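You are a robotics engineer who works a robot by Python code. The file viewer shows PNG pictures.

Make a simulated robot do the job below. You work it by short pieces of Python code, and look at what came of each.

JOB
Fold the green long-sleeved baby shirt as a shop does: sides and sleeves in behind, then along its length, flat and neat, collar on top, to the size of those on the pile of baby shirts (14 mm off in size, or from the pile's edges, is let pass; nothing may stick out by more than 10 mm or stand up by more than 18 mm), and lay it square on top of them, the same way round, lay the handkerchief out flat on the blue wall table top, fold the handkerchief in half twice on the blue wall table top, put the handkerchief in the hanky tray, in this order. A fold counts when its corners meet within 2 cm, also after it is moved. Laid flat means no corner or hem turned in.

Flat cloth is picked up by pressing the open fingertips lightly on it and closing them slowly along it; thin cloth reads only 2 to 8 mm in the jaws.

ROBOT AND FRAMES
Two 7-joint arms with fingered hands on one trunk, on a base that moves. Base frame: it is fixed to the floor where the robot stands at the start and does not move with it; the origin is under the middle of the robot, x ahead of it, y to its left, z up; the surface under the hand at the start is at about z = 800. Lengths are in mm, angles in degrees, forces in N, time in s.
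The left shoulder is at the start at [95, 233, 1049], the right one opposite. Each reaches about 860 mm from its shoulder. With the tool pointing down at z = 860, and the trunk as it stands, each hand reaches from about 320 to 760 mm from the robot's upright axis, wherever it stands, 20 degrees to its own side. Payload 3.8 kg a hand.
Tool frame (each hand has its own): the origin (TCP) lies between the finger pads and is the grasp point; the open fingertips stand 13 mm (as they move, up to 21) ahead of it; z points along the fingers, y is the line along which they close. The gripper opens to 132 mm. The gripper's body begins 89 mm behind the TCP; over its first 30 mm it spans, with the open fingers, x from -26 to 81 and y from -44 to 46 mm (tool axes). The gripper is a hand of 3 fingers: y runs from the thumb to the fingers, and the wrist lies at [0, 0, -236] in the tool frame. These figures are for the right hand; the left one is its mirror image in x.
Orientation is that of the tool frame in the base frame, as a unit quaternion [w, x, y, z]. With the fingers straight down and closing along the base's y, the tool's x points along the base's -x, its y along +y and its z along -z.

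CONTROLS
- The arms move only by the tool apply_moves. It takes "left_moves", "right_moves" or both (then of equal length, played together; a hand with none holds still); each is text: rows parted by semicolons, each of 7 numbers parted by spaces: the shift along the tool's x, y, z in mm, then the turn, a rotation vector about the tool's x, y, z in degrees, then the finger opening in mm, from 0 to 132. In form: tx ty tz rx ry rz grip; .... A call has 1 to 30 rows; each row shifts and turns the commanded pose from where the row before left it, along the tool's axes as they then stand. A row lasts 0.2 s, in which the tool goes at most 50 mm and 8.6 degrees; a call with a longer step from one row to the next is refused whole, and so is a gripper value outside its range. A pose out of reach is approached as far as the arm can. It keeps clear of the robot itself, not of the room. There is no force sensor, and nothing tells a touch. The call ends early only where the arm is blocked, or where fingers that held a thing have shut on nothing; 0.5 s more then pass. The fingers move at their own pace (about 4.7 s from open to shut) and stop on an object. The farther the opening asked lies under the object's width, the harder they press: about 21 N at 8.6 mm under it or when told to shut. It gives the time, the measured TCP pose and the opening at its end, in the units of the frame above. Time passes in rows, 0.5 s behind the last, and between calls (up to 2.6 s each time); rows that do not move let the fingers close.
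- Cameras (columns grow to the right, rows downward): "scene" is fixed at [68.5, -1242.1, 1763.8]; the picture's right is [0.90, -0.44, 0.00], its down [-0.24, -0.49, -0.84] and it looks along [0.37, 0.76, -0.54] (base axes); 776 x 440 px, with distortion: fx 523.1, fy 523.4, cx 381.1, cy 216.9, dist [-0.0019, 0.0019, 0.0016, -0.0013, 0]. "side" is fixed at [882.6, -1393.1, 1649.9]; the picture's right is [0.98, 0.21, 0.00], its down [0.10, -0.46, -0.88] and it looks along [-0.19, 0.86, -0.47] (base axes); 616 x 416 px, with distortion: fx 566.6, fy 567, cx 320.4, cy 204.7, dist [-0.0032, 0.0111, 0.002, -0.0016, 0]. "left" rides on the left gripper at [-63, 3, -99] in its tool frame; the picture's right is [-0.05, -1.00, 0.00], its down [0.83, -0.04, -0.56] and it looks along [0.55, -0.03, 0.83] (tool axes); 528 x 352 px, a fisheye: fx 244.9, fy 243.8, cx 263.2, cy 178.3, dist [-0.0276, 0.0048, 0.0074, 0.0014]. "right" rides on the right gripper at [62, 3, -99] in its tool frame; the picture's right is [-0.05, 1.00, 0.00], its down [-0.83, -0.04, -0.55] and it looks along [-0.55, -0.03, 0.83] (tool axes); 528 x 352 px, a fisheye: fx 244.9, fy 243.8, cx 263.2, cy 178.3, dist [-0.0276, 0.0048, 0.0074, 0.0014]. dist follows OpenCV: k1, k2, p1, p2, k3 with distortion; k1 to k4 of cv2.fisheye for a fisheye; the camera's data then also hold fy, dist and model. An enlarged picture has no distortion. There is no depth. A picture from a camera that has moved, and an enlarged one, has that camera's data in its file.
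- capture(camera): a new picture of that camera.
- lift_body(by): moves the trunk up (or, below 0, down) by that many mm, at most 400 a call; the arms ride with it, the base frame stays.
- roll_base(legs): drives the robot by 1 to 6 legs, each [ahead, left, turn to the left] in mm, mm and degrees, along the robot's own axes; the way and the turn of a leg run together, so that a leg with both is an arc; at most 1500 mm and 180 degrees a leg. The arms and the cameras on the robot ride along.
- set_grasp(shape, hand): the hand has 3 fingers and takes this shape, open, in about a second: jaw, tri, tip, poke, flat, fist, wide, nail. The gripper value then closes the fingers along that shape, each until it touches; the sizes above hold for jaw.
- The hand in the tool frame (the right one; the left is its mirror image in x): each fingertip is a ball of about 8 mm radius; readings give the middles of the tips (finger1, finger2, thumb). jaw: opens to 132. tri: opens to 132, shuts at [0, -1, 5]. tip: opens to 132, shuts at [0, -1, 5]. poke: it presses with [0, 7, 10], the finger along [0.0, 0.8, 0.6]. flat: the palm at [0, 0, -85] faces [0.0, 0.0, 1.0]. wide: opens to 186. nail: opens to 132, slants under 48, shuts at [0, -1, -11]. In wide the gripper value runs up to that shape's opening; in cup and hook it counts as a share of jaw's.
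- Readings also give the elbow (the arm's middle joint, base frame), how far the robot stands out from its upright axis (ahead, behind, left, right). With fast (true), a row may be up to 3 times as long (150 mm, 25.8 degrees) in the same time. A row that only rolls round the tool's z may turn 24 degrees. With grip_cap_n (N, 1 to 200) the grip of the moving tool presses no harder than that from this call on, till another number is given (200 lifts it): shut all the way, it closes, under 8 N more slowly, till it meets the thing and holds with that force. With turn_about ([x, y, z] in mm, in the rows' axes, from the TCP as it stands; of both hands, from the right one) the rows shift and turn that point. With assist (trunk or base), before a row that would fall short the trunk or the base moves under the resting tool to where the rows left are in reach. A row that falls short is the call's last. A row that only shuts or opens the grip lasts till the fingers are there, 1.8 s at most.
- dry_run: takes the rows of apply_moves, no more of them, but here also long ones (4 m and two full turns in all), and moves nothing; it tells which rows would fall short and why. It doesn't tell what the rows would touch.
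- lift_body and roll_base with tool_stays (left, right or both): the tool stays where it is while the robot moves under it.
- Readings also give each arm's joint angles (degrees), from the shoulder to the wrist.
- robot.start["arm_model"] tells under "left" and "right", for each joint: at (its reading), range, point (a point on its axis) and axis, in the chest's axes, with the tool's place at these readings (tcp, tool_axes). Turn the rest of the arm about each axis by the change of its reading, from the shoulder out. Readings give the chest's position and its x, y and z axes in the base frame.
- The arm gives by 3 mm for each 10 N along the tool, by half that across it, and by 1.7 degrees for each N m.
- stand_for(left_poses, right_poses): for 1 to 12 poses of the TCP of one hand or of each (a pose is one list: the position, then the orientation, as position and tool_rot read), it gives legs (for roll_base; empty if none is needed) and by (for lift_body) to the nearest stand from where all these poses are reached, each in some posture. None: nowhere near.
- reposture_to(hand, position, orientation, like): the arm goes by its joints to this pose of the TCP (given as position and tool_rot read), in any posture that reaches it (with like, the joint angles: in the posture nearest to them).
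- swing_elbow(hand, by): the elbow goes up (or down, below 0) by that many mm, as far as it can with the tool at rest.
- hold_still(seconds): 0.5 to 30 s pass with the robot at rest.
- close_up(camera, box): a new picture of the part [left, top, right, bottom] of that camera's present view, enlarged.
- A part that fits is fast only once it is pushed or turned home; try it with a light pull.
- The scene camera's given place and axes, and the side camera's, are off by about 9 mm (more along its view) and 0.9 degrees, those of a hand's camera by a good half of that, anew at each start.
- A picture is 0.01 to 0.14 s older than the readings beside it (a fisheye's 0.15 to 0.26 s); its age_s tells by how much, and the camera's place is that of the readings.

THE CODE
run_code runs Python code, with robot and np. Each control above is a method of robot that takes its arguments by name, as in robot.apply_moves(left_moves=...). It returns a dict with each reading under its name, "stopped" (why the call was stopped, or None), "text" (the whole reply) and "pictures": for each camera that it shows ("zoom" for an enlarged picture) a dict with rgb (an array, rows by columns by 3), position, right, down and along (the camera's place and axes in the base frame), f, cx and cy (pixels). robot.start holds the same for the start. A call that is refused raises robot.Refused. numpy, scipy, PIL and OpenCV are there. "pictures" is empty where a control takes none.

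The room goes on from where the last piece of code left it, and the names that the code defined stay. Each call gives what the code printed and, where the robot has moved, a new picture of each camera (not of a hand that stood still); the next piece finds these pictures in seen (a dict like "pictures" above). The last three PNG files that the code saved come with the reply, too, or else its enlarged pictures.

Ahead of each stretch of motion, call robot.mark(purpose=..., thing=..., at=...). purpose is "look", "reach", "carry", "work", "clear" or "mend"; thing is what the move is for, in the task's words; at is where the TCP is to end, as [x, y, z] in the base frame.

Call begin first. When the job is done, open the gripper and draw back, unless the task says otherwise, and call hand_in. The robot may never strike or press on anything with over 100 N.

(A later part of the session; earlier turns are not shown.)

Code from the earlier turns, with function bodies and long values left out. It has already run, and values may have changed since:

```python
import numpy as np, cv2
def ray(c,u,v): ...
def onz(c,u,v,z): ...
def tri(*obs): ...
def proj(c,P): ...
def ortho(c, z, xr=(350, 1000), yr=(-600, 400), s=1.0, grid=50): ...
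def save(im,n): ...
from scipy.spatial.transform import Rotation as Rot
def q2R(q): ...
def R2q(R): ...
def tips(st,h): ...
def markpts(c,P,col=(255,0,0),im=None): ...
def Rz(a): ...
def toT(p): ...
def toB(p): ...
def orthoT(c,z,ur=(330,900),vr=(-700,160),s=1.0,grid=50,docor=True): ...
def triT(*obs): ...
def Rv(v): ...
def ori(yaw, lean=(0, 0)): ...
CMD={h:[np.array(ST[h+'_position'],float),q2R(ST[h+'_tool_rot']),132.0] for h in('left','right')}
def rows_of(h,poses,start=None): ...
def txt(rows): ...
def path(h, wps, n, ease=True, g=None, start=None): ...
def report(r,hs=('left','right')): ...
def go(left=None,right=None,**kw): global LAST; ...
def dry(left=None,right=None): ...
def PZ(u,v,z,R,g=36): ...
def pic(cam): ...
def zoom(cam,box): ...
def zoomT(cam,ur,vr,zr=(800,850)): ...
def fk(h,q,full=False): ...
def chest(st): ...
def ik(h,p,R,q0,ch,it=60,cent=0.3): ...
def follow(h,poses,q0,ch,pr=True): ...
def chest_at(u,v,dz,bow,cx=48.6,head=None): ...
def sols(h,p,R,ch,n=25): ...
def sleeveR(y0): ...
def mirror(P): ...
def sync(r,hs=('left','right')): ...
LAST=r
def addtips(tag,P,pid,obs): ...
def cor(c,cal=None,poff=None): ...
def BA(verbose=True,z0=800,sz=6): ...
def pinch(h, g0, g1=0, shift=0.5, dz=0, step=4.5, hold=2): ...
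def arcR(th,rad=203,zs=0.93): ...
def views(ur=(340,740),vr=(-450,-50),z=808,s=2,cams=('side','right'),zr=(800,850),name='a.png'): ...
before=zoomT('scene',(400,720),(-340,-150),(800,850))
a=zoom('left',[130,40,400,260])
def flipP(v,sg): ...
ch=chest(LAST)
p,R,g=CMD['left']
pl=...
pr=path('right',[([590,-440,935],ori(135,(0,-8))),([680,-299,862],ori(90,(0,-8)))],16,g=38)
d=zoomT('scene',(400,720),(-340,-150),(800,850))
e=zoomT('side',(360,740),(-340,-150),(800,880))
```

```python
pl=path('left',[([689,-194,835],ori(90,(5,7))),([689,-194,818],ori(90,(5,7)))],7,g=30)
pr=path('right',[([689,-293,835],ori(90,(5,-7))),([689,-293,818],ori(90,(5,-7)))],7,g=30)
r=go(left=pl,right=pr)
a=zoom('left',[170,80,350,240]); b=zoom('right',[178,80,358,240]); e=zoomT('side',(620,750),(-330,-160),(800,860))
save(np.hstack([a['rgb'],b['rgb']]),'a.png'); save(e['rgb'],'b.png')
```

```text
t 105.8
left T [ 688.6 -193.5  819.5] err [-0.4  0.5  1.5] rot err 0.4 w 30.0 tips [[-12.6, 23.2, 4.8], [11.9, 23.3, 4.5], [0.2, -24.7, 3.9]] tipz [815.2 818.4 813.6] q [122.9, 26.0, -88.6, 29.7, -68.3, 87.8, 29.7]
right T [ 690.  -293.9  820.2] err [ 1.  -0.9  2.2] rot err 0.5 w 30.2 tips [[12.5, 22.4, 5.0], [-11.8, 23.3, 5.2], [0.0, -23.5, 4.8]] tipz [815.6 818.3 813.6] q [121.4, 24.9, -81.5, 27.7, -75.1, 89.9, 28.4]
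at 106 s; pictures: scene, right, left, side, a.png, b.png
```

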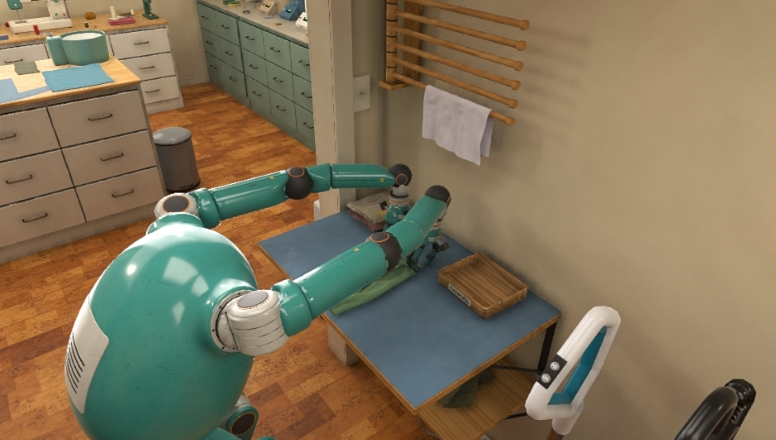

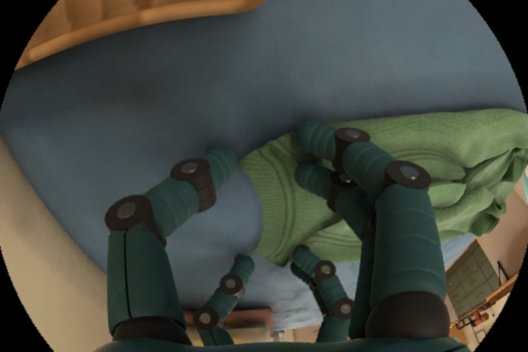

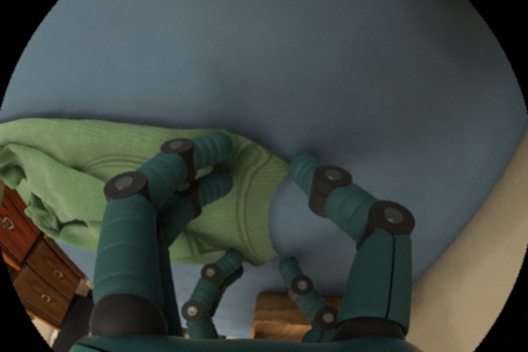

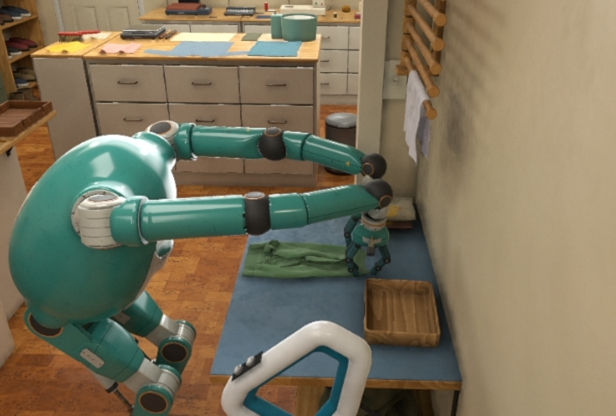

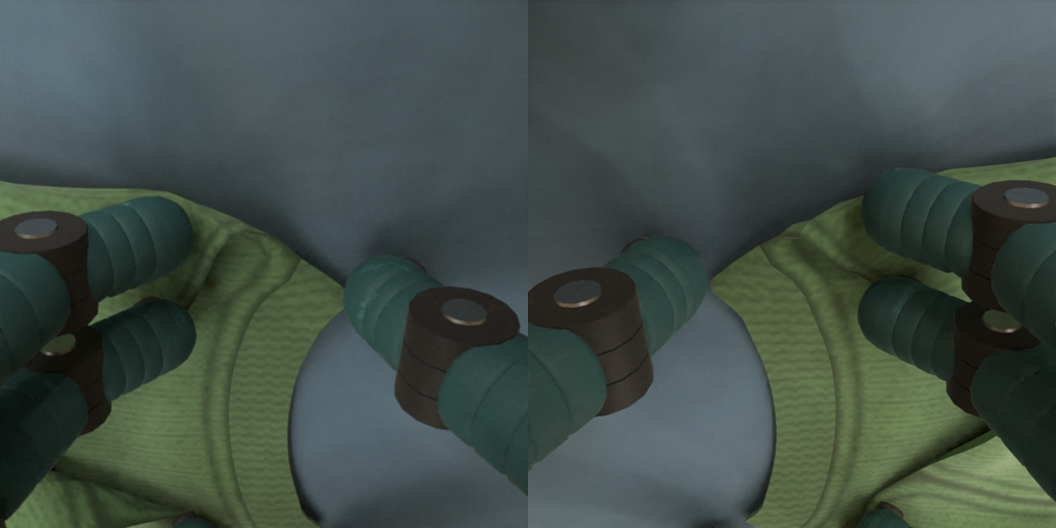

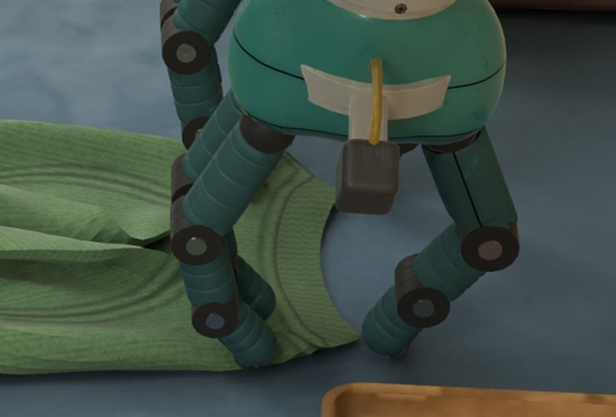

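```python
def fing(g): return np.array([0,g/2+8.3,5.0])
def thumb(g): return np.array([0,-g/2-9,4.2])
def sweep(h,R1,g1=0,anchor=fing,move=(0,0,0),step=4.5,hold=2,nturn=2):
    p,R0,g0=CMD[h]; a=p+R0@anchor(g0); n=int(np.ceil((g0-g1)/step)); out=[]
    w=Rot.from_matrix(R0.T@R1).as_rotvec()
    for k in range(1,n+1):
        g=g0+(g1-g0)*k/n; R=R0@Rot.from_rotvec(w*min(1,k/nturn)).as_matrix()
        out.append((a+toB(move)*k/n-R@anchor(max(g,4)),R,g))
    return out+[out[-1]]*hold
r=go(left=sweep('left',ori(90,(9,7))),right=sweep('right',ori(90,(9,-7))),grip_cap_n=8)
a=zoom('left',[170,80,350,240]); b=zoom('right',[178,80,358,240]); e=zoomT('side',(620,750),(-330,-160),(800,860))
save(np.hstack([a['rgb'],b['rgb']]),'a.png'); save(e['rgb'],'b.png')
```

```text
t 108.5
left T [ 676.4 -193.6  819.3] err [0.1 0.3 0.9] rot err 1.3 w 15.4 tips [[-12.5, 14.2, 4.2], [11.8, 13.1, 4.0], [0.0, -13.3, 3.6]] tipz [815.6 818.6 814. ] q [122.5, 26.2, -87.1, 30.2, -68.2, 90.6, 29.8]
right T [ 677.  -294.3  818.1] err [ 0.7 -1.2 -0.3] rot err 1.7 w 8.4 tips [[11.5, 9.5, 3.8], [-12.4, 8.3, 3.0], [-0.4, -9.2, 1.5]] tipz [814.2 817.7 815.5] q [121.2, 26.0, -82.1, 30.2, -73.3, 91.6, 30.0]
at 108 s; pictures: scene, right, left, side, a.png, b.png
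```

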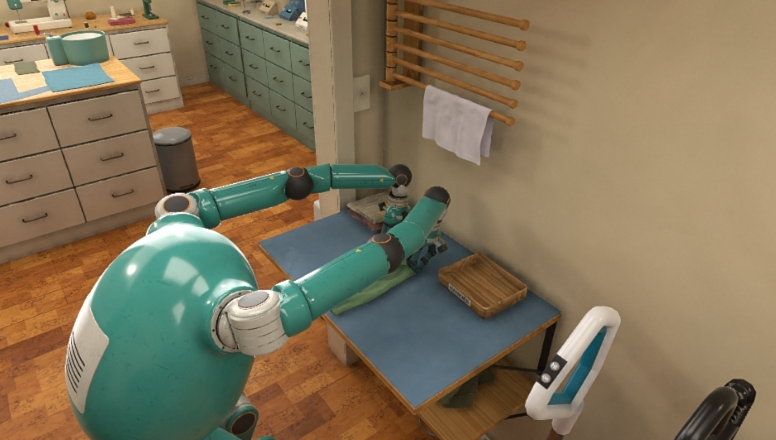

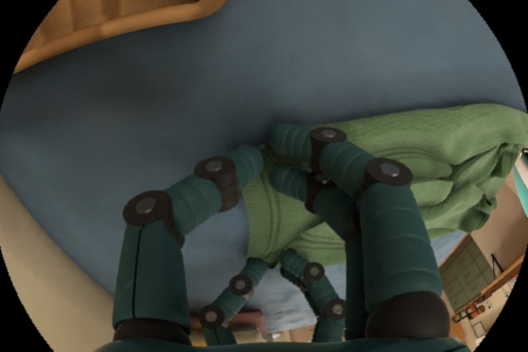

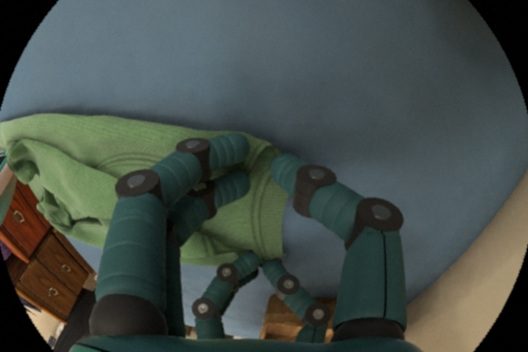

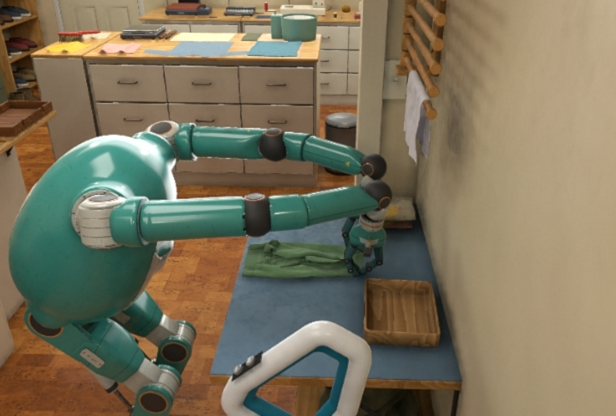

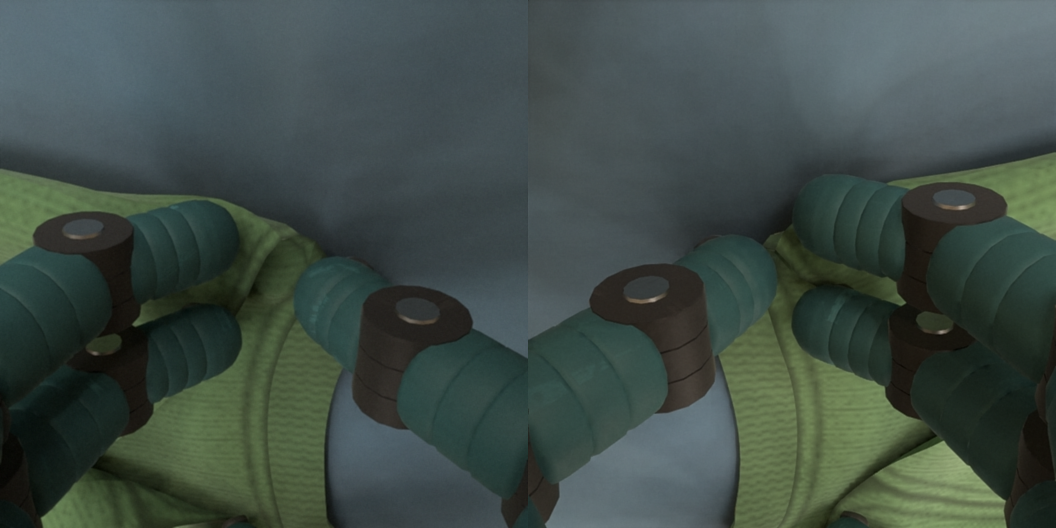

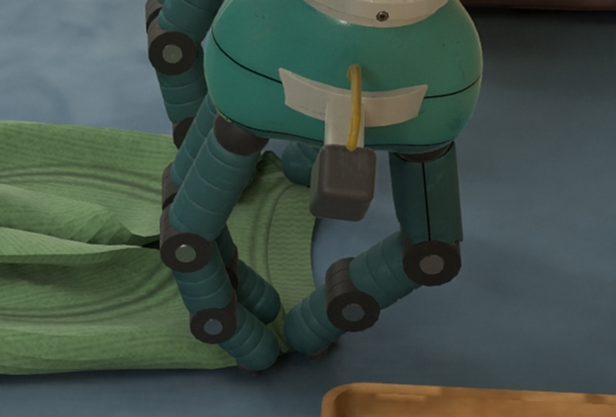

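```python
r=go(left=[tuple(CMD['left'])]*3,right=[tuple(CMD['right'])]*3,grip_cap_n=18)
a=zoom('left',[170,80,350,240]); b=zoom('right',[178,80,358,240]); e=zoomT('side',(620,750),(-330,-160),(800,860))
save(np.hstack([a['rgb'],b['rgb']]),'a.png'); save(e['rgb'],'b.png')
```

```text
t 109.6
left T [ 676.5 -193.7  819.3] err [0.2 0.3 0.9] rot err 1.3 w 6.7 tips [[-12.3, 7.0, 3.0], [12.1, 5.6, 3.3], [-0.3, -6.4, 1.4]] tipz [815.8 818.3 817. ] q [122.4, 26.2, -87.1, 30.2, -68.3, 90.6, 29.8]
right T [ 676.9 -294.3  817.9] err [ 0.6 -1.2 -0.5] rot err 1.5 w 3.8 tips [[11.4, 6.2, 2.9], [-12.2, 5.5, 3.6], [-0.3, -5.1, 0.9]] tipz [814.5 816.5 816.4] q [121.2, 26.0, -82.1, 30.2, -73.3, 91.6, 30.0]
at 110 s; pictures: scene, right, left, side, a.png, b.png
```

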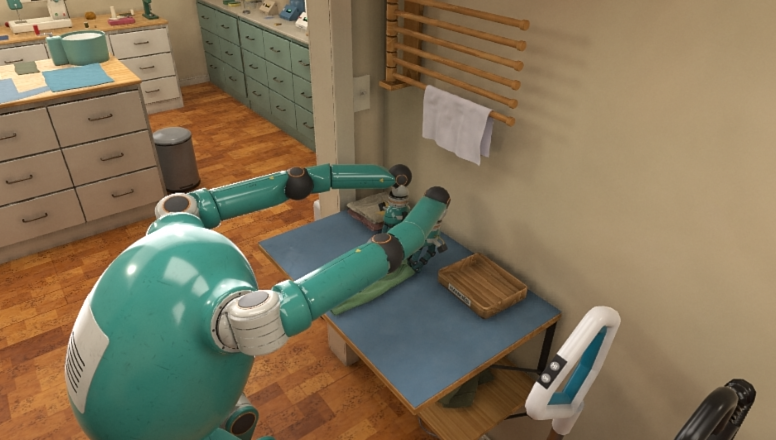

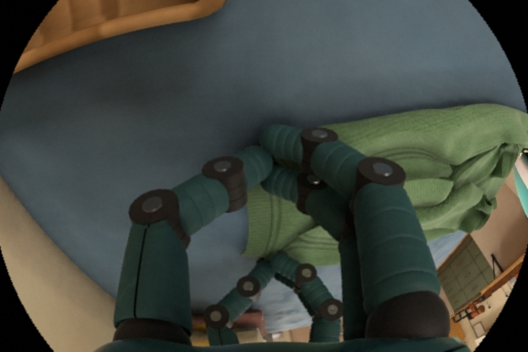

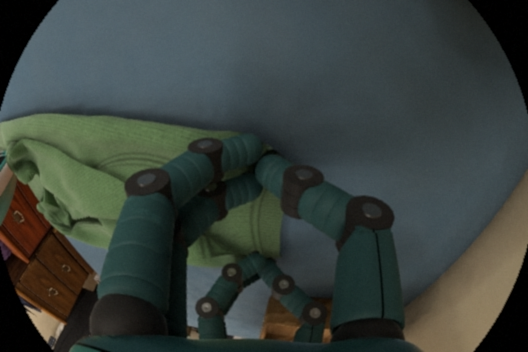

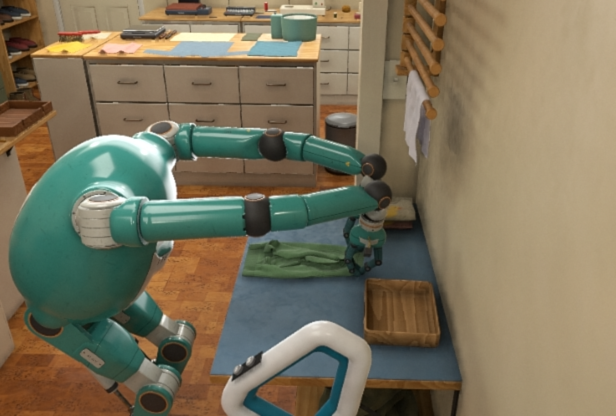

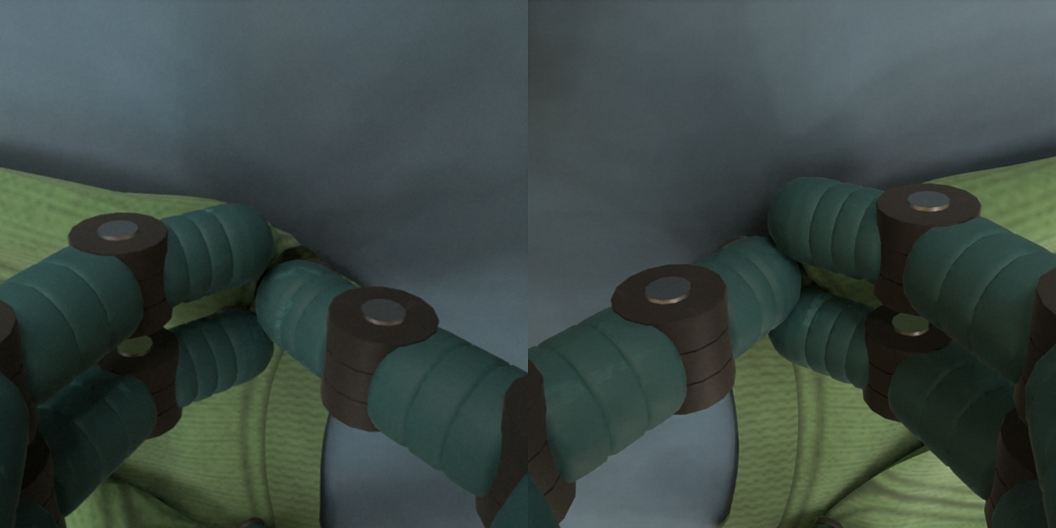

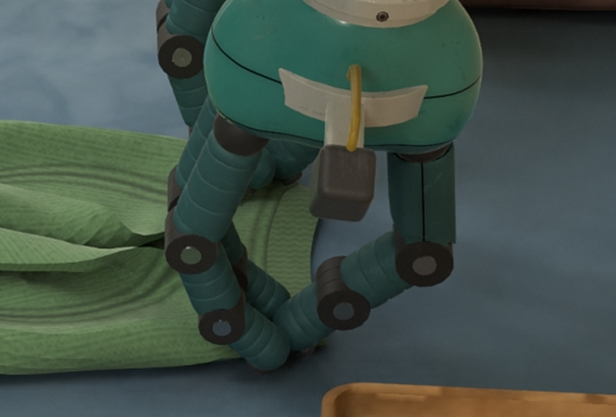

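```python
robot.mark(purpose='work',thing='green baby shirt, lengthwise fold',at=[float(x) for x in toB([392,-244,835])])
pl=path('left',[([673,-194,832],ori(90,(8,7))),([660,-194,858],ori(90,(6,7)))],6)
pr=path('right',[([673,-293,832],ori(90,(8,-7))),([660,-293,858],ori(90,(6,-7)))],6)
r=go(left=pl,right=pr)
a=zoom('left',[170,80,350,240]); b=zoom('right',[178,80,358,240]); e=zoomT('side',(560,750),(-330,-160),(800,880))
save(np.hstack([a['rgb'],b['rgb']]),'a.png'); save(e['rgb'],'b.png')
```

```text
t 111.3
left T [ 659.2 -193.9  857.2] err [-0.8  0.1 -0.8] rot err 0.7 w 2.4 tips [[-12.1, 5.3, 3.8], [12.0, 4.4, 3.5], [-0.3, -5.2, 0.8]] tipz [852.4 855.6 855.9] q [127.4, 35.8, -91.1, 49.2, -64.5, 86.4, 39.5]
right T [ 660.1 -293.6  856.6] err [ 0.1 -0.6 -1.4] rot err 1.3 w 2.4 tips [[12.3, 5.0, 2.4], [-12.1, 4.5, 2.8], [0.4, -4.7, 2.0]] tipz [853.1 855.7 854.2] q [124.1, 35.4, -82.5, 49.2, -72.3, 89.5, 40.2]
at 111 s; pictures: scene, right, left, side, a.png, b.png
```

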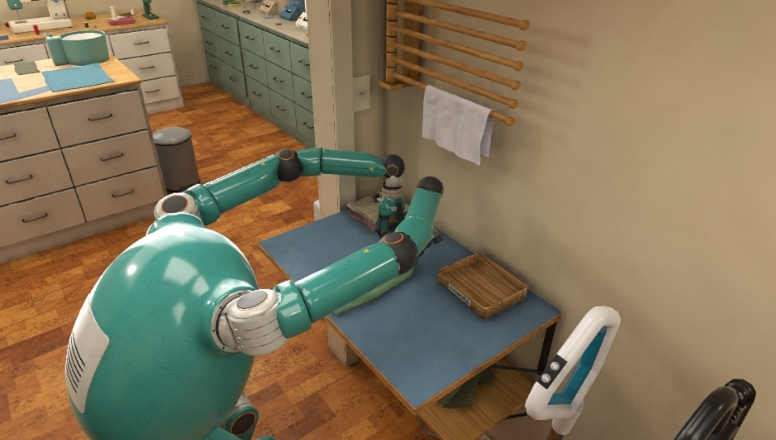

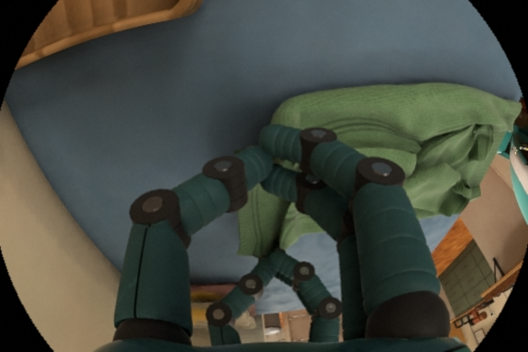

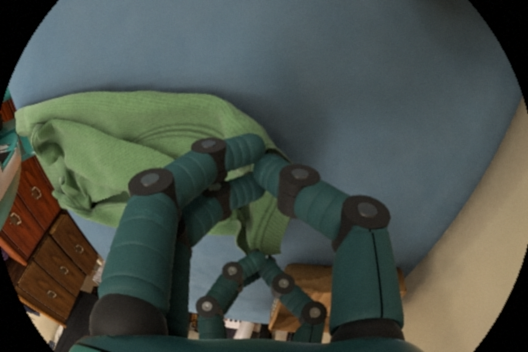

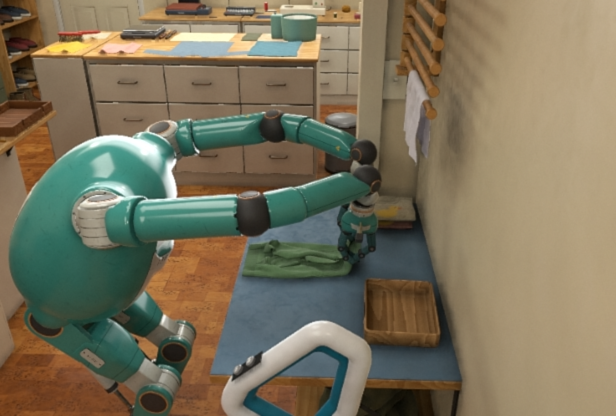

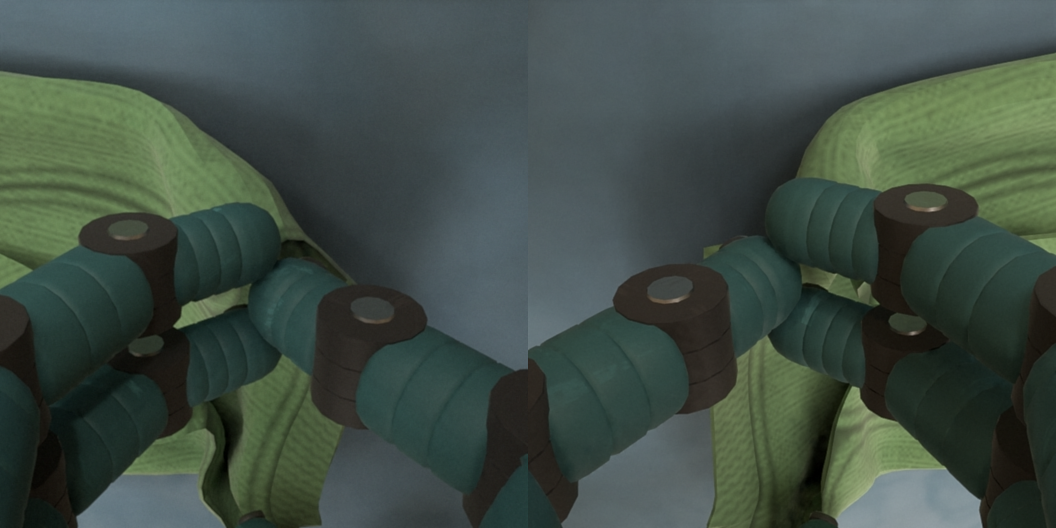

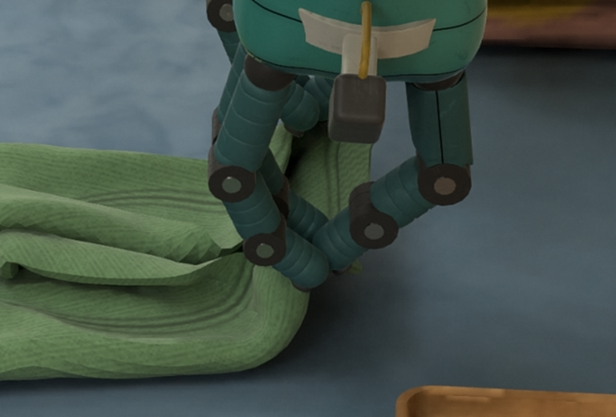

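```python
def flip(v,sg): return [([605,v,912],ori(90,(3,7*sg))),([530,v,926],ori(90,(-2,7*sg))),([460,v,900],ori(90,(-7,7*sg))),([412,v,862],ori(90,(-11,7*sg)))]
r=go(left=path('left',flip(-194,1),18),right=path('right',flip(-293,-1),18))
e=zoomT('side',(340,600),(-340,-150),(800,880)); d=zoomT('scene',(340,600),(-340,-150),(800,880))
cs=views(cams=('left','right'),ur=(330,600),vr=(-360,-130),s=2.5,z=815)
save(d['rgb'],'b.png'); save(e['rgb'],'c.png')
```

```text
STOPPED stopped in row 13 (right hand): the held thing left the tool; the commanded pose is now the measured one
time: 114.8
left_position: [502.0, -103.3, 905.4]
left_tool_rot: [-0.006, 0.767, -0.636, 0.087]
left_gripper_width: 0.0
left_shape: jaw
left_fingertips: [[-11.7, 3.1, 2.8], [11.6, 3.4, 2.6], [-0.5, -2.1, 0.9]]
left_joint angles: [138.2, 60.8, -89.3, 116.5, -75.4, 73.3, 84.0]
left_elbow: [350.9, 193.0, 1173.0]
right_position: [520.8, -201.7, 902.5]
right_tool_rot: [-0.087, 0.766, -0.637, -0.007]
right_gripper_width: 0.0
right_shape: jaw
right_fingertips: [[10.9, 5.0, 3.6], [-11.8, 4.0, 4.1], [-0.3, -5.7, 1.5]]
right_joint angles: [130.3, 60.3, -79.9, 116.8, -79.4, 79.3, 85.3]
right_elbow: [495.1, -534.9, 1142.0]
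left joints allow a turn about the tool's z of: [260.0, -90.0]
right joints allow a turn about the tool's z of: [90.0, -260.0]
trunk travel left (down, up): [-338.0, 144.0]
robot x, y, heading: [66.8, -234.4, 10.6]
stands out: [510.0, 280.0, 430.0, 440.0]
chest position: [110.4, -225.2, 1037.2]
chest axes: [[0.8515, 0.156, -0.5006], [-0.1802, 0.9836, 0.0], [0.4924, 0.0902, 0.8657]]
stopped in row 13 (right hand): the held thing left the tool; the commanded pose is now the measured one
t 114.8
left T [ 474.4 -194.   905.4] err [62.4  0.  43.4] rot err 4.1 w 0.0 tips [[-11.7, 3.1, 2.8], [11.6, 3.4, 2.6], [-0.5, -2.1, 0.9]] tipz [900.8 903.9 904.7] q [138.2, 60.8, -89.3, 116.5, -75.4, 73.3, 84.0]
right T [ 474.8 -294.1  902.5] err [62.8 -1.1 40.5] rot err 3.8 w 0.0 tips [[10.9, 5.0, 3.6], [-11.8, 4.0, 4.1], [-0.3, -5.7, 1.5]] tipz [897.  899.4 901.8] q [130.3, 60.3, -79.9, 116.8, -79.4, 79.3, 85.3]
at 115 s; pictures: scene, right, left, side, a.png, b.png, c.png
```

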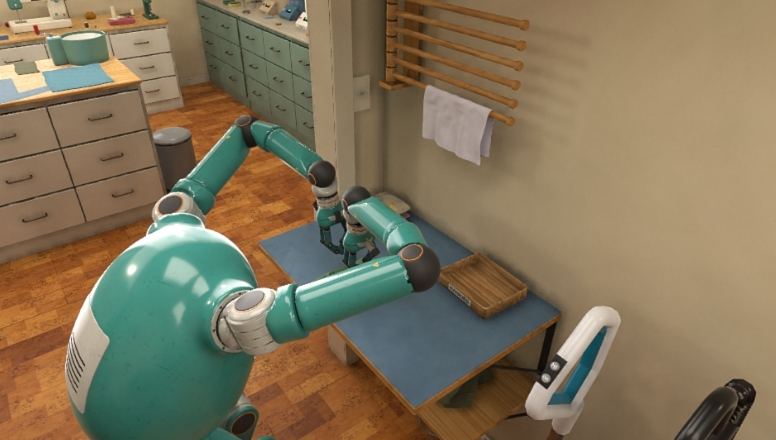

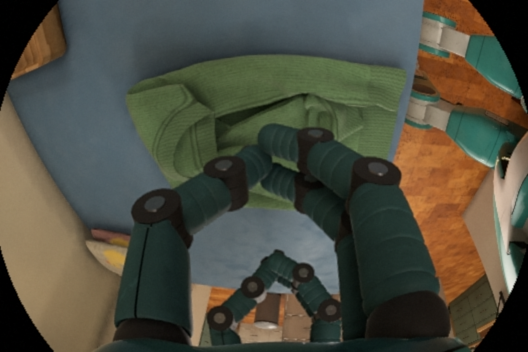

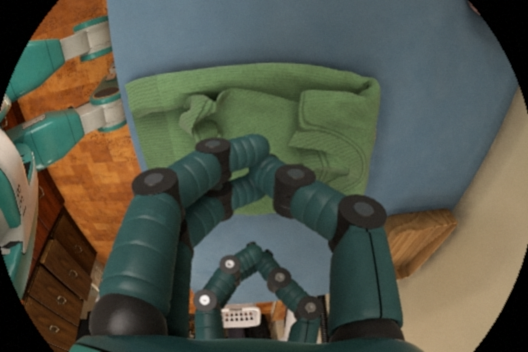

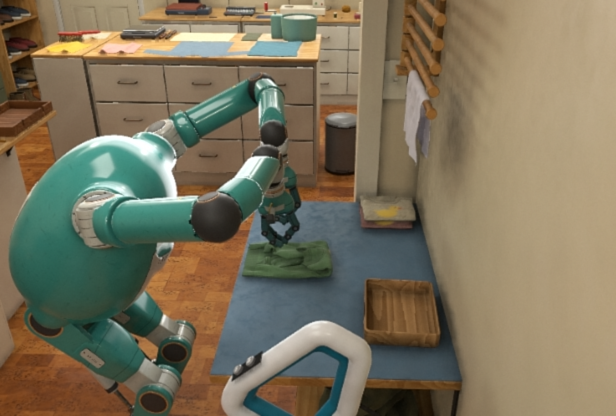

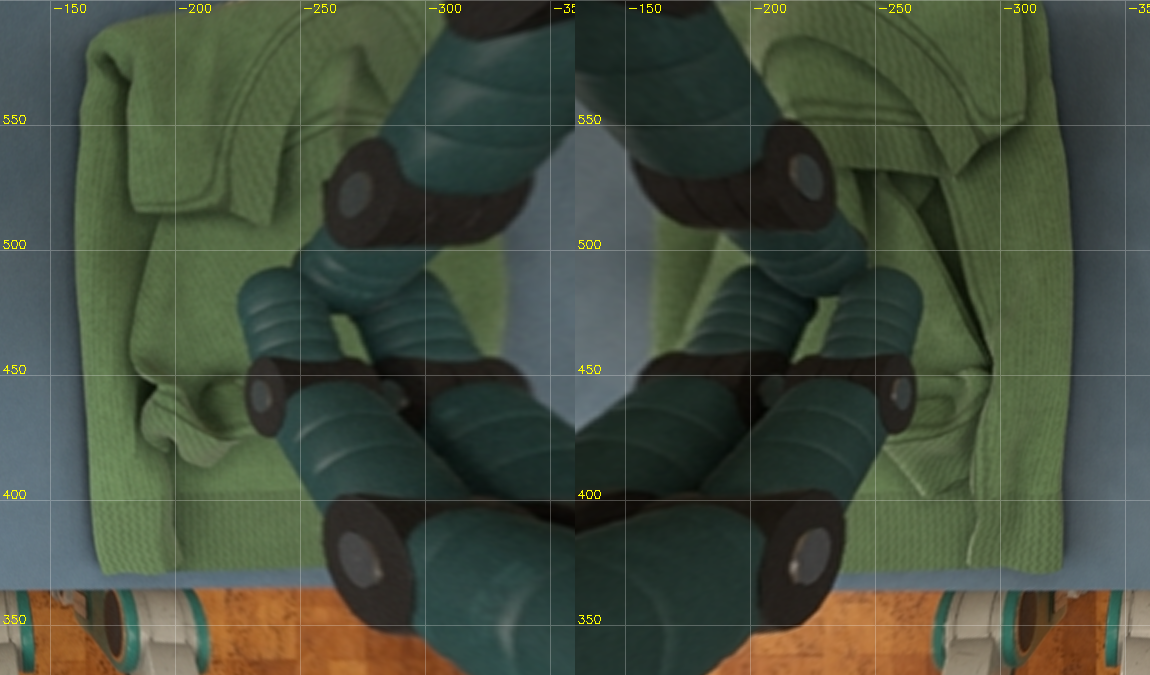

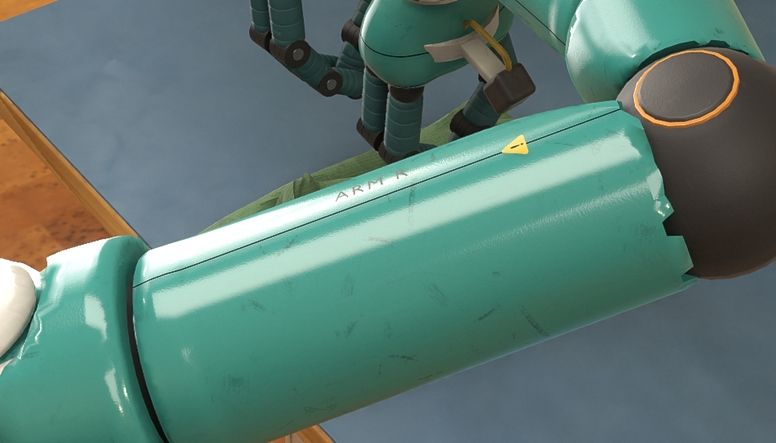

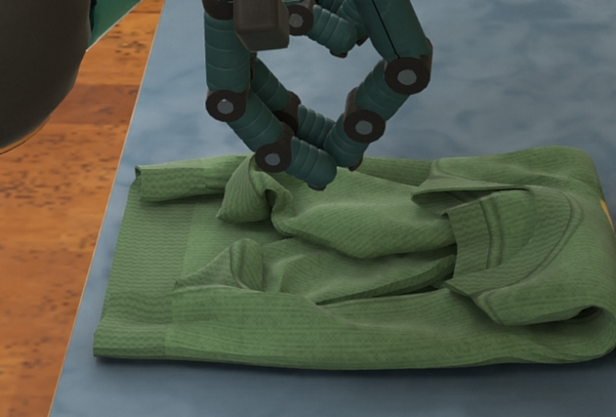

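```python
sync(LAST)
a=zoom('left',[250,50,400,220]); b=zoom('right',[115,50,265,220]); e=zoomT('side',(480,640),(-330,-160),(800,860))
save(np.hstack([a['rgb'],b['rgb']]),'a.png'); save(e['rgb'],'b.png')
```

```text
at 115 s; pictures: a.png, b.png
```

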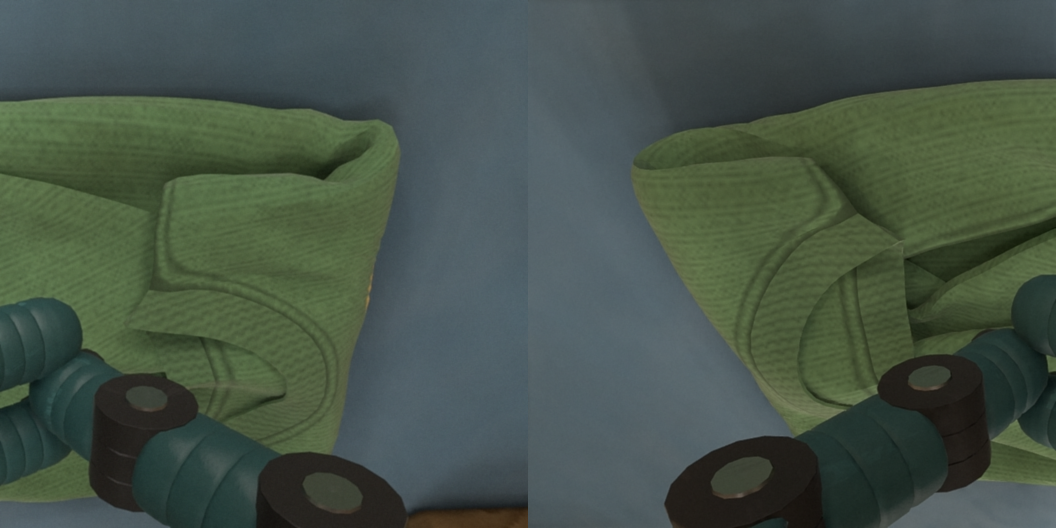

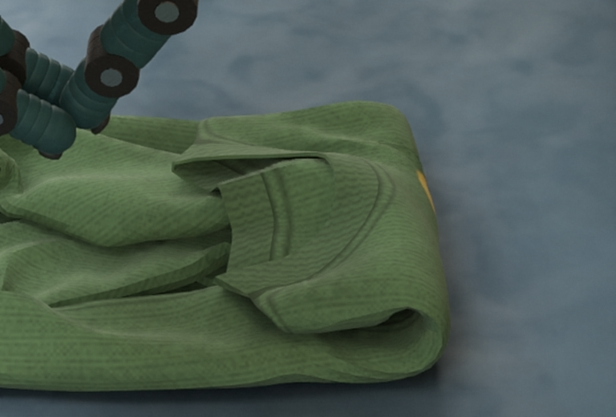

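```python
print('L corner',triT((a,166,184),(e,201,122)))
print('L neck base',triT((a,160,280),(e,197,142)))
print('L collar tip',triT((a,128,328),(e,172,166)))
print('R collar tip',triT((b,372,243),(e,217,280)))
print('R neck base',triT((b,325,212),(e,252,298)))
print('R corner',triT((b,282,160),(e,290,332)))
print('R fold',triT((b,106,165),(e,447,335)))
print('back neck wrinkle',triT((a,285,393),(e,324,158)))
for z in (815,825,835): print(z,'L fold',toT(onz(cor(a),397,145,z)),'L side',toT(onz(cor(a),250,175,z)),toT(onz(cor(a),200,98,z-8)),'R side',toT(onz(cor(b),220,160,z)),toT(onz(cor(b),330,95,z-8)))
```

```text
L corner (array([ 513.5, -181.4,  824.2]), [0.0, 0.0])
L neck base (array([ 514. , -208.6,  832.5]), [0.1, 0.1])
L collar tip (array([ 505.9, -226.1,  833. ]), [0.1, 0.1])
R collar tip (array([ 525.7, -285.1,  824.2]), [0.1, 0.1])
R neck base (array([ 538.5, -295.8,  824.3]), [0.3, 0.3])
R corner (array([ 551.4, -309.5,  819.2]), [0.8, 0.8])
R fold (array([ 606.3, -311.4,  822.4]), [1.0, 1.0])
back neck wrinkle (array([ 560.5, -243.4,  848.4]), [0.6, 0.6])
815 L fold [ 588.2 -171.7  815. ] L side [ 542.9 -181.6  815. ] [ 524.9 -161.9  807. ] R side [ 573.4 -309.   815. ] [ 535.6 -324.6  807. ]
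825 L fold [ 581.3 -168.7  825. ] L side [ 538.4 -178.1  825. ] [ 521.5 -159.5  817. ] R side [ 567.2 -312.3  825. ] [ 531.6 -326.9  817. ]
835 L fold [ 574.4 -165.7  835. ] L side [ 534.  -174.5  835. ] [ 518.2 -157.1  827. ] R side [ 560.9 -315.6  835. ] [ 527.6 -329.2  827. ]
at 115 s; pictures: none, as the robot has not moved
```

```python
def oriT(yaw,tilt,side=(0,0)):
    f=np.array([-np.sin(np.radians(yaw)),np.cos(np.radians(yaw))]); return ori(yaw,f*tilt+np.array(side))
def atF(pt,R,g): return (toT(toB(pt)-R@fing(g)),R)      # pose that puts the two fingertips' middle at pt
RL=oriT(88,30,(0,6)); RR=oriT(122,30)
nL=np.array([1,-0.03,0]); nR=np.array([0.85,0.53,0])
fL=np.array([499,-198,823.]); fR=np.array([525,-302,819.])
robot.mark(purpose='mend',thing='green baby shirt, both shoulders (slipped)',at=[float(x) for x in toB([530,-248,835])])
pl=path('left',[atF(fL+[-4,0,25],RL,38),atF(fL,RL,38)],12,g=38)
pr=path('right',[atF(fR+[-4,-2,25],RR,38),atF(fR,RR,38)],12,g=38)
r=go(left=pl,right=pr)
def both(box=(170,70,350,240)):
    a=zoom('left',box); b=zoom('right',[528-box[2],box[1],528-box[0],box[3]]); save(np.hstack([a['rgb'],b['rgb']]),'a.png'); return a,b
a,b=both(); e=zoomT('side',(480,640),(-330,-160),(800,860)); save(e['rgb'],'b.png')
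```

```text
t 117.7
left T [ 519.7 -197.6  840.8] err [-0.4 -0.1 -0.2] rot err 0.3 w 37.7 tips [[-12.3, 26.5, 4.8], [11.9, 26.6, 5.7], [-0.2, -27.7, 4.5]] tipz [822.2 823.8 850.7] q [133.1, 56.8, -97.9, 127.0, -114.6, 68.5, 105.3]
right T [ 542.9 -290.9  836.8] err [-0.  -0.1 -0.2] rot err 0.2 w 37.0 tips [[12.0, 28.0, 4.8], [-12.4, 27.5, 4.9], [-0.3, -27.4, 3.3]] tipz [818.6 818.8 847.7] q [120.0, 63.1, -85.4, 122.4, -112.0, 62.9, 62.0]
at 118 s; pictures: scene, right, left, side, a.png, b.png
```

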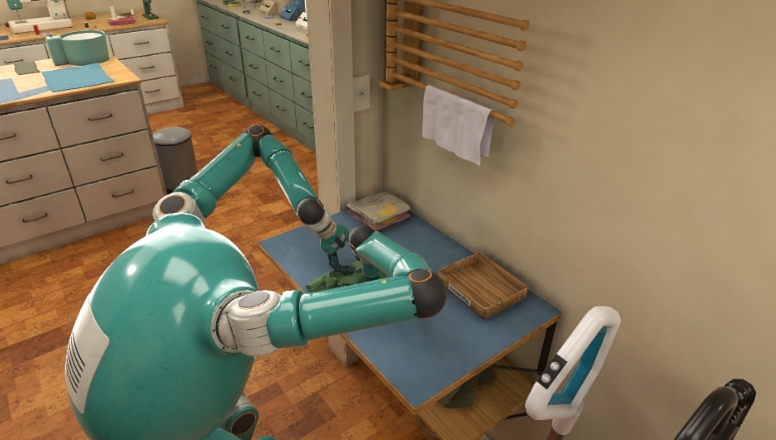

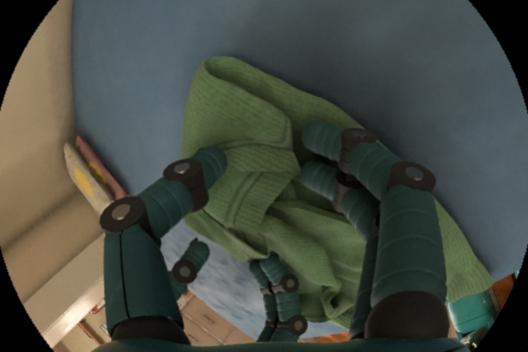

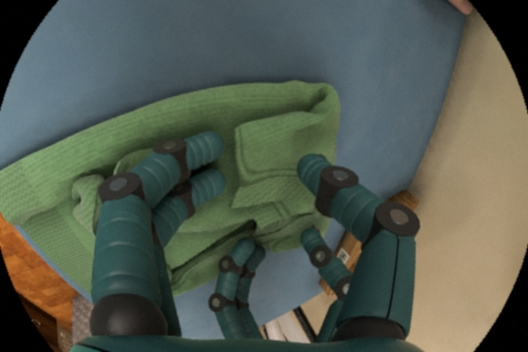

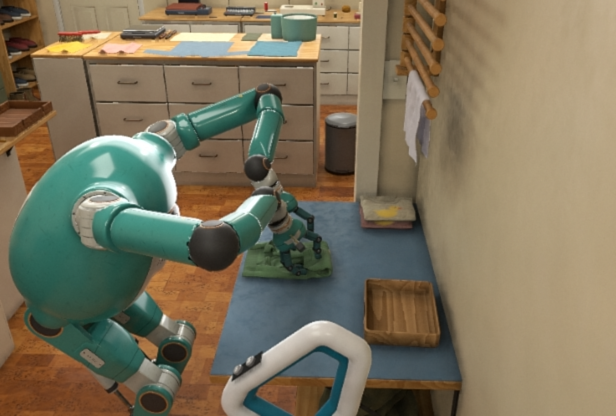

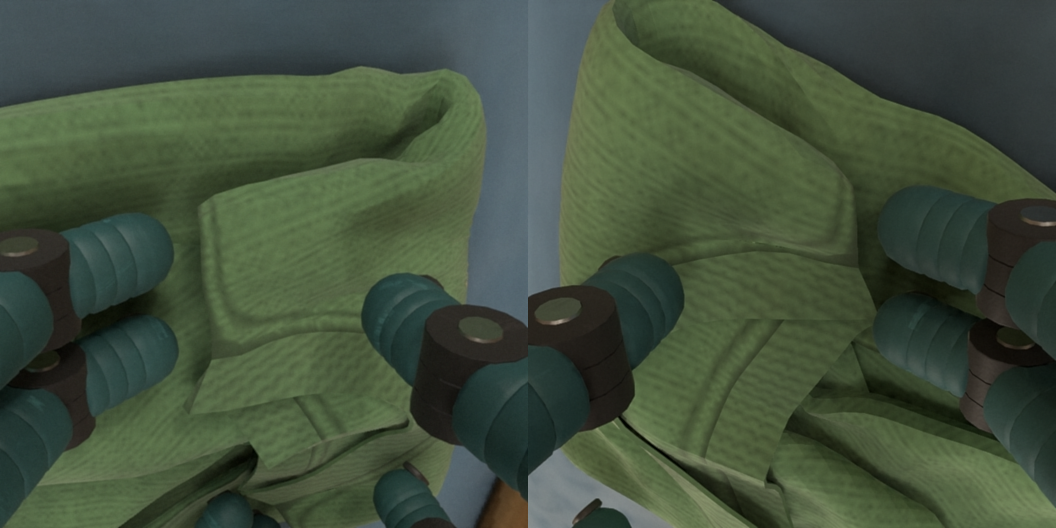

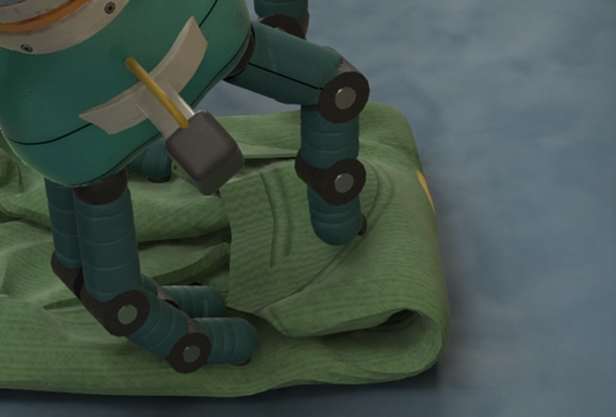

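```python
fL2=fL+nL*27+[0,0,-2]; fR2=fR+nR*25+[0,0,-1.5]
pl=path('left',[atF(fL+nL*4+[0,0,-2.5],RL,38),atF(fL2,RL,38)],6)
pr=path('right',[atF(fR+nR*3+[0,0,-2],RR,38),atF(fR2,RR,38)],6)
r=go(left=pl,right=pr)
a,b=both(); e=zoomT('side',(480,640),(-330,-160),(800,860)); save(e['rgb'],'b.png')
```

```text
t 120.4
left T [ 546.7 -198.3  839.5] err [-0.4 -0.   0.5] rot err 0.3 w 37.7 tips [[-12.3, 26.5, 4.8], [11.9, 26.6, 5.7], [-0.2, -27.7, 4.5]] tipz [820.9 822.5 849.4] q [133.3, 56.4, -99.1, 121.7, -113.3, 65.6, 100.9]
right T [ 563.5 -277.3  835.9] err [-0.7  0.3  0.4] rot err 0.3 w 37.2 tips [[12.0, 28.0, 4.8], [-12.4, 27.5, 4.9], [-0.3, -27.4, 3.3]] tipz [817.8 817.9 846.7] q [120.1, 59.9, -85.1, 116.9, -110.7, 62.4, 59.4]
at 121 s; pictures: scene, right, left, side, a.png, b.png
```

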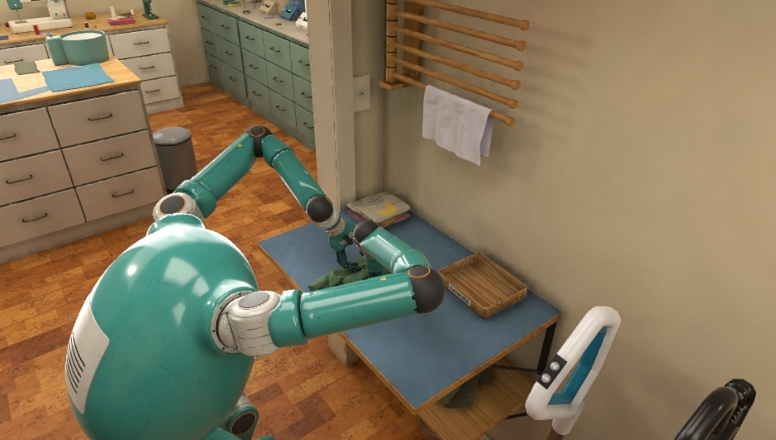

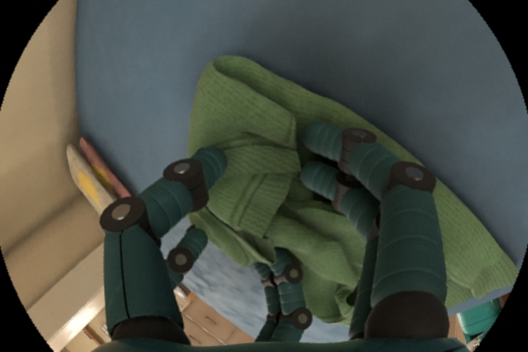

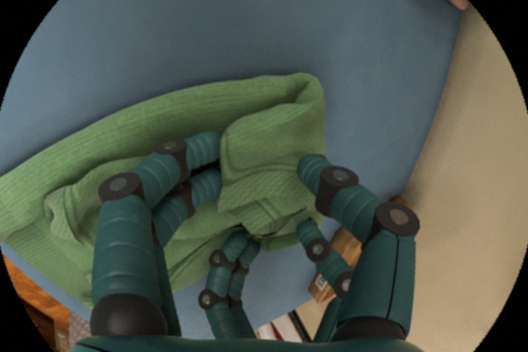

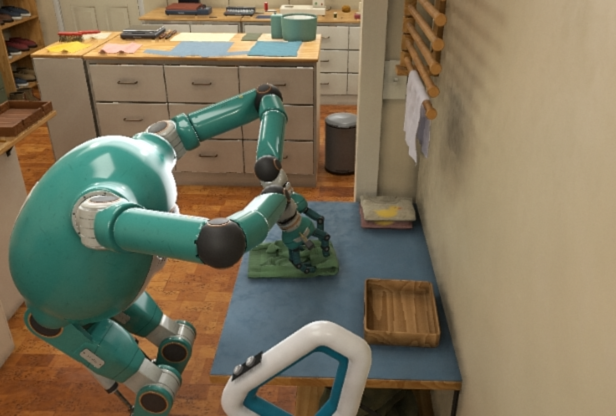

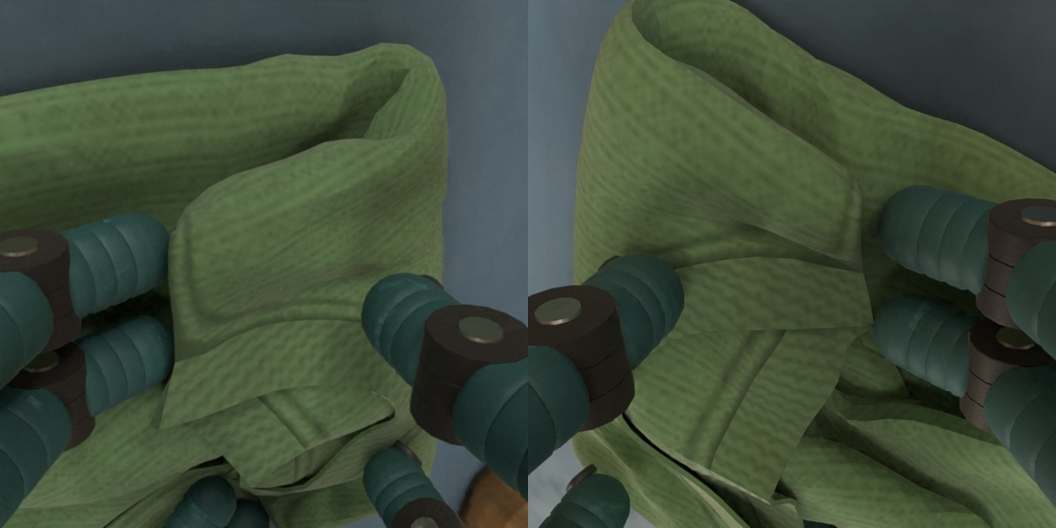

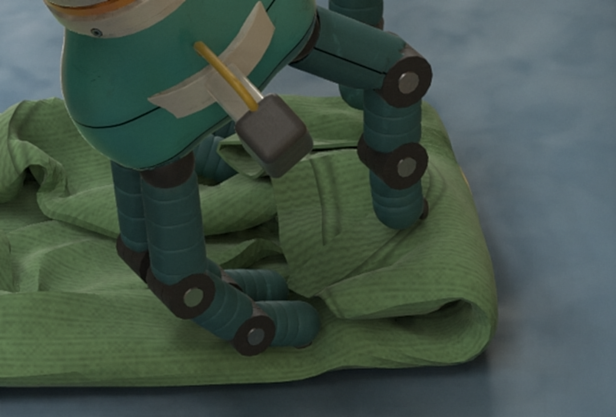

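```python
def stroke(f,yaw,side,dz,g0=38,t0=30):
    out=[]; t1=np.degrees(np.arcsin(dz/(g0+17.3)))
    for k in (1,2,3,4):
        R=oriT(yaw,t0+(t1-t0)*k/4,side); out.append((toB(f)-R@fing(g0),R,g0))
    for g in np.linspace(g0,0,10)[1:]:
        t=np.degrees(np.arcsin(dz/(max(g,6)+17.3))); R=oriT(yaw,t,side); out.append((toB(f)-R@fing(max(g,5)),R,float(g)))
    return out+[out[-1]]*2
pl=stroke(fL2,88,(0,6),10); pr=stroke(fR2,122,(0,0),9)
r=go(left=pl[:8],right=pr[:8],grip_cap_n=14)
a,b=both(); e=zoomT('side',(480,660),(-330,-160),(800,860)); save(e['rgb'],'b.png')
```

```text
t 122.8
left T [ 541.9 -198.9  831. ] err [-1.  -0.2  0.2] rot err 0.2 w 14.9 tips [[-12.3, 10.4, 2.6], [12.1, 11.8, 4.0], [0.0, -10.9, 1.1]] tipz [824.5 825.4 832.8] q [131.7, 55.5, -96.1, 110.9, -92.5, 64.9, 83.5]
right T [ 560.6 -279.3  826.8] err [-0.2  0.4  0. ] rot err 0.2 w 14.9 tips [[11.5, 12.1, 3.9], [-11.9, 11.6, 2.7], [0.4, -9.5, 0.8]] tipz [820.1 821.4 828.3] q [122.7, 52.8, -85.0, 102.8, -91.7, 72.0, 46.0]
at 123 s; pictures: scene, right, left, side, a.png, b.png
```

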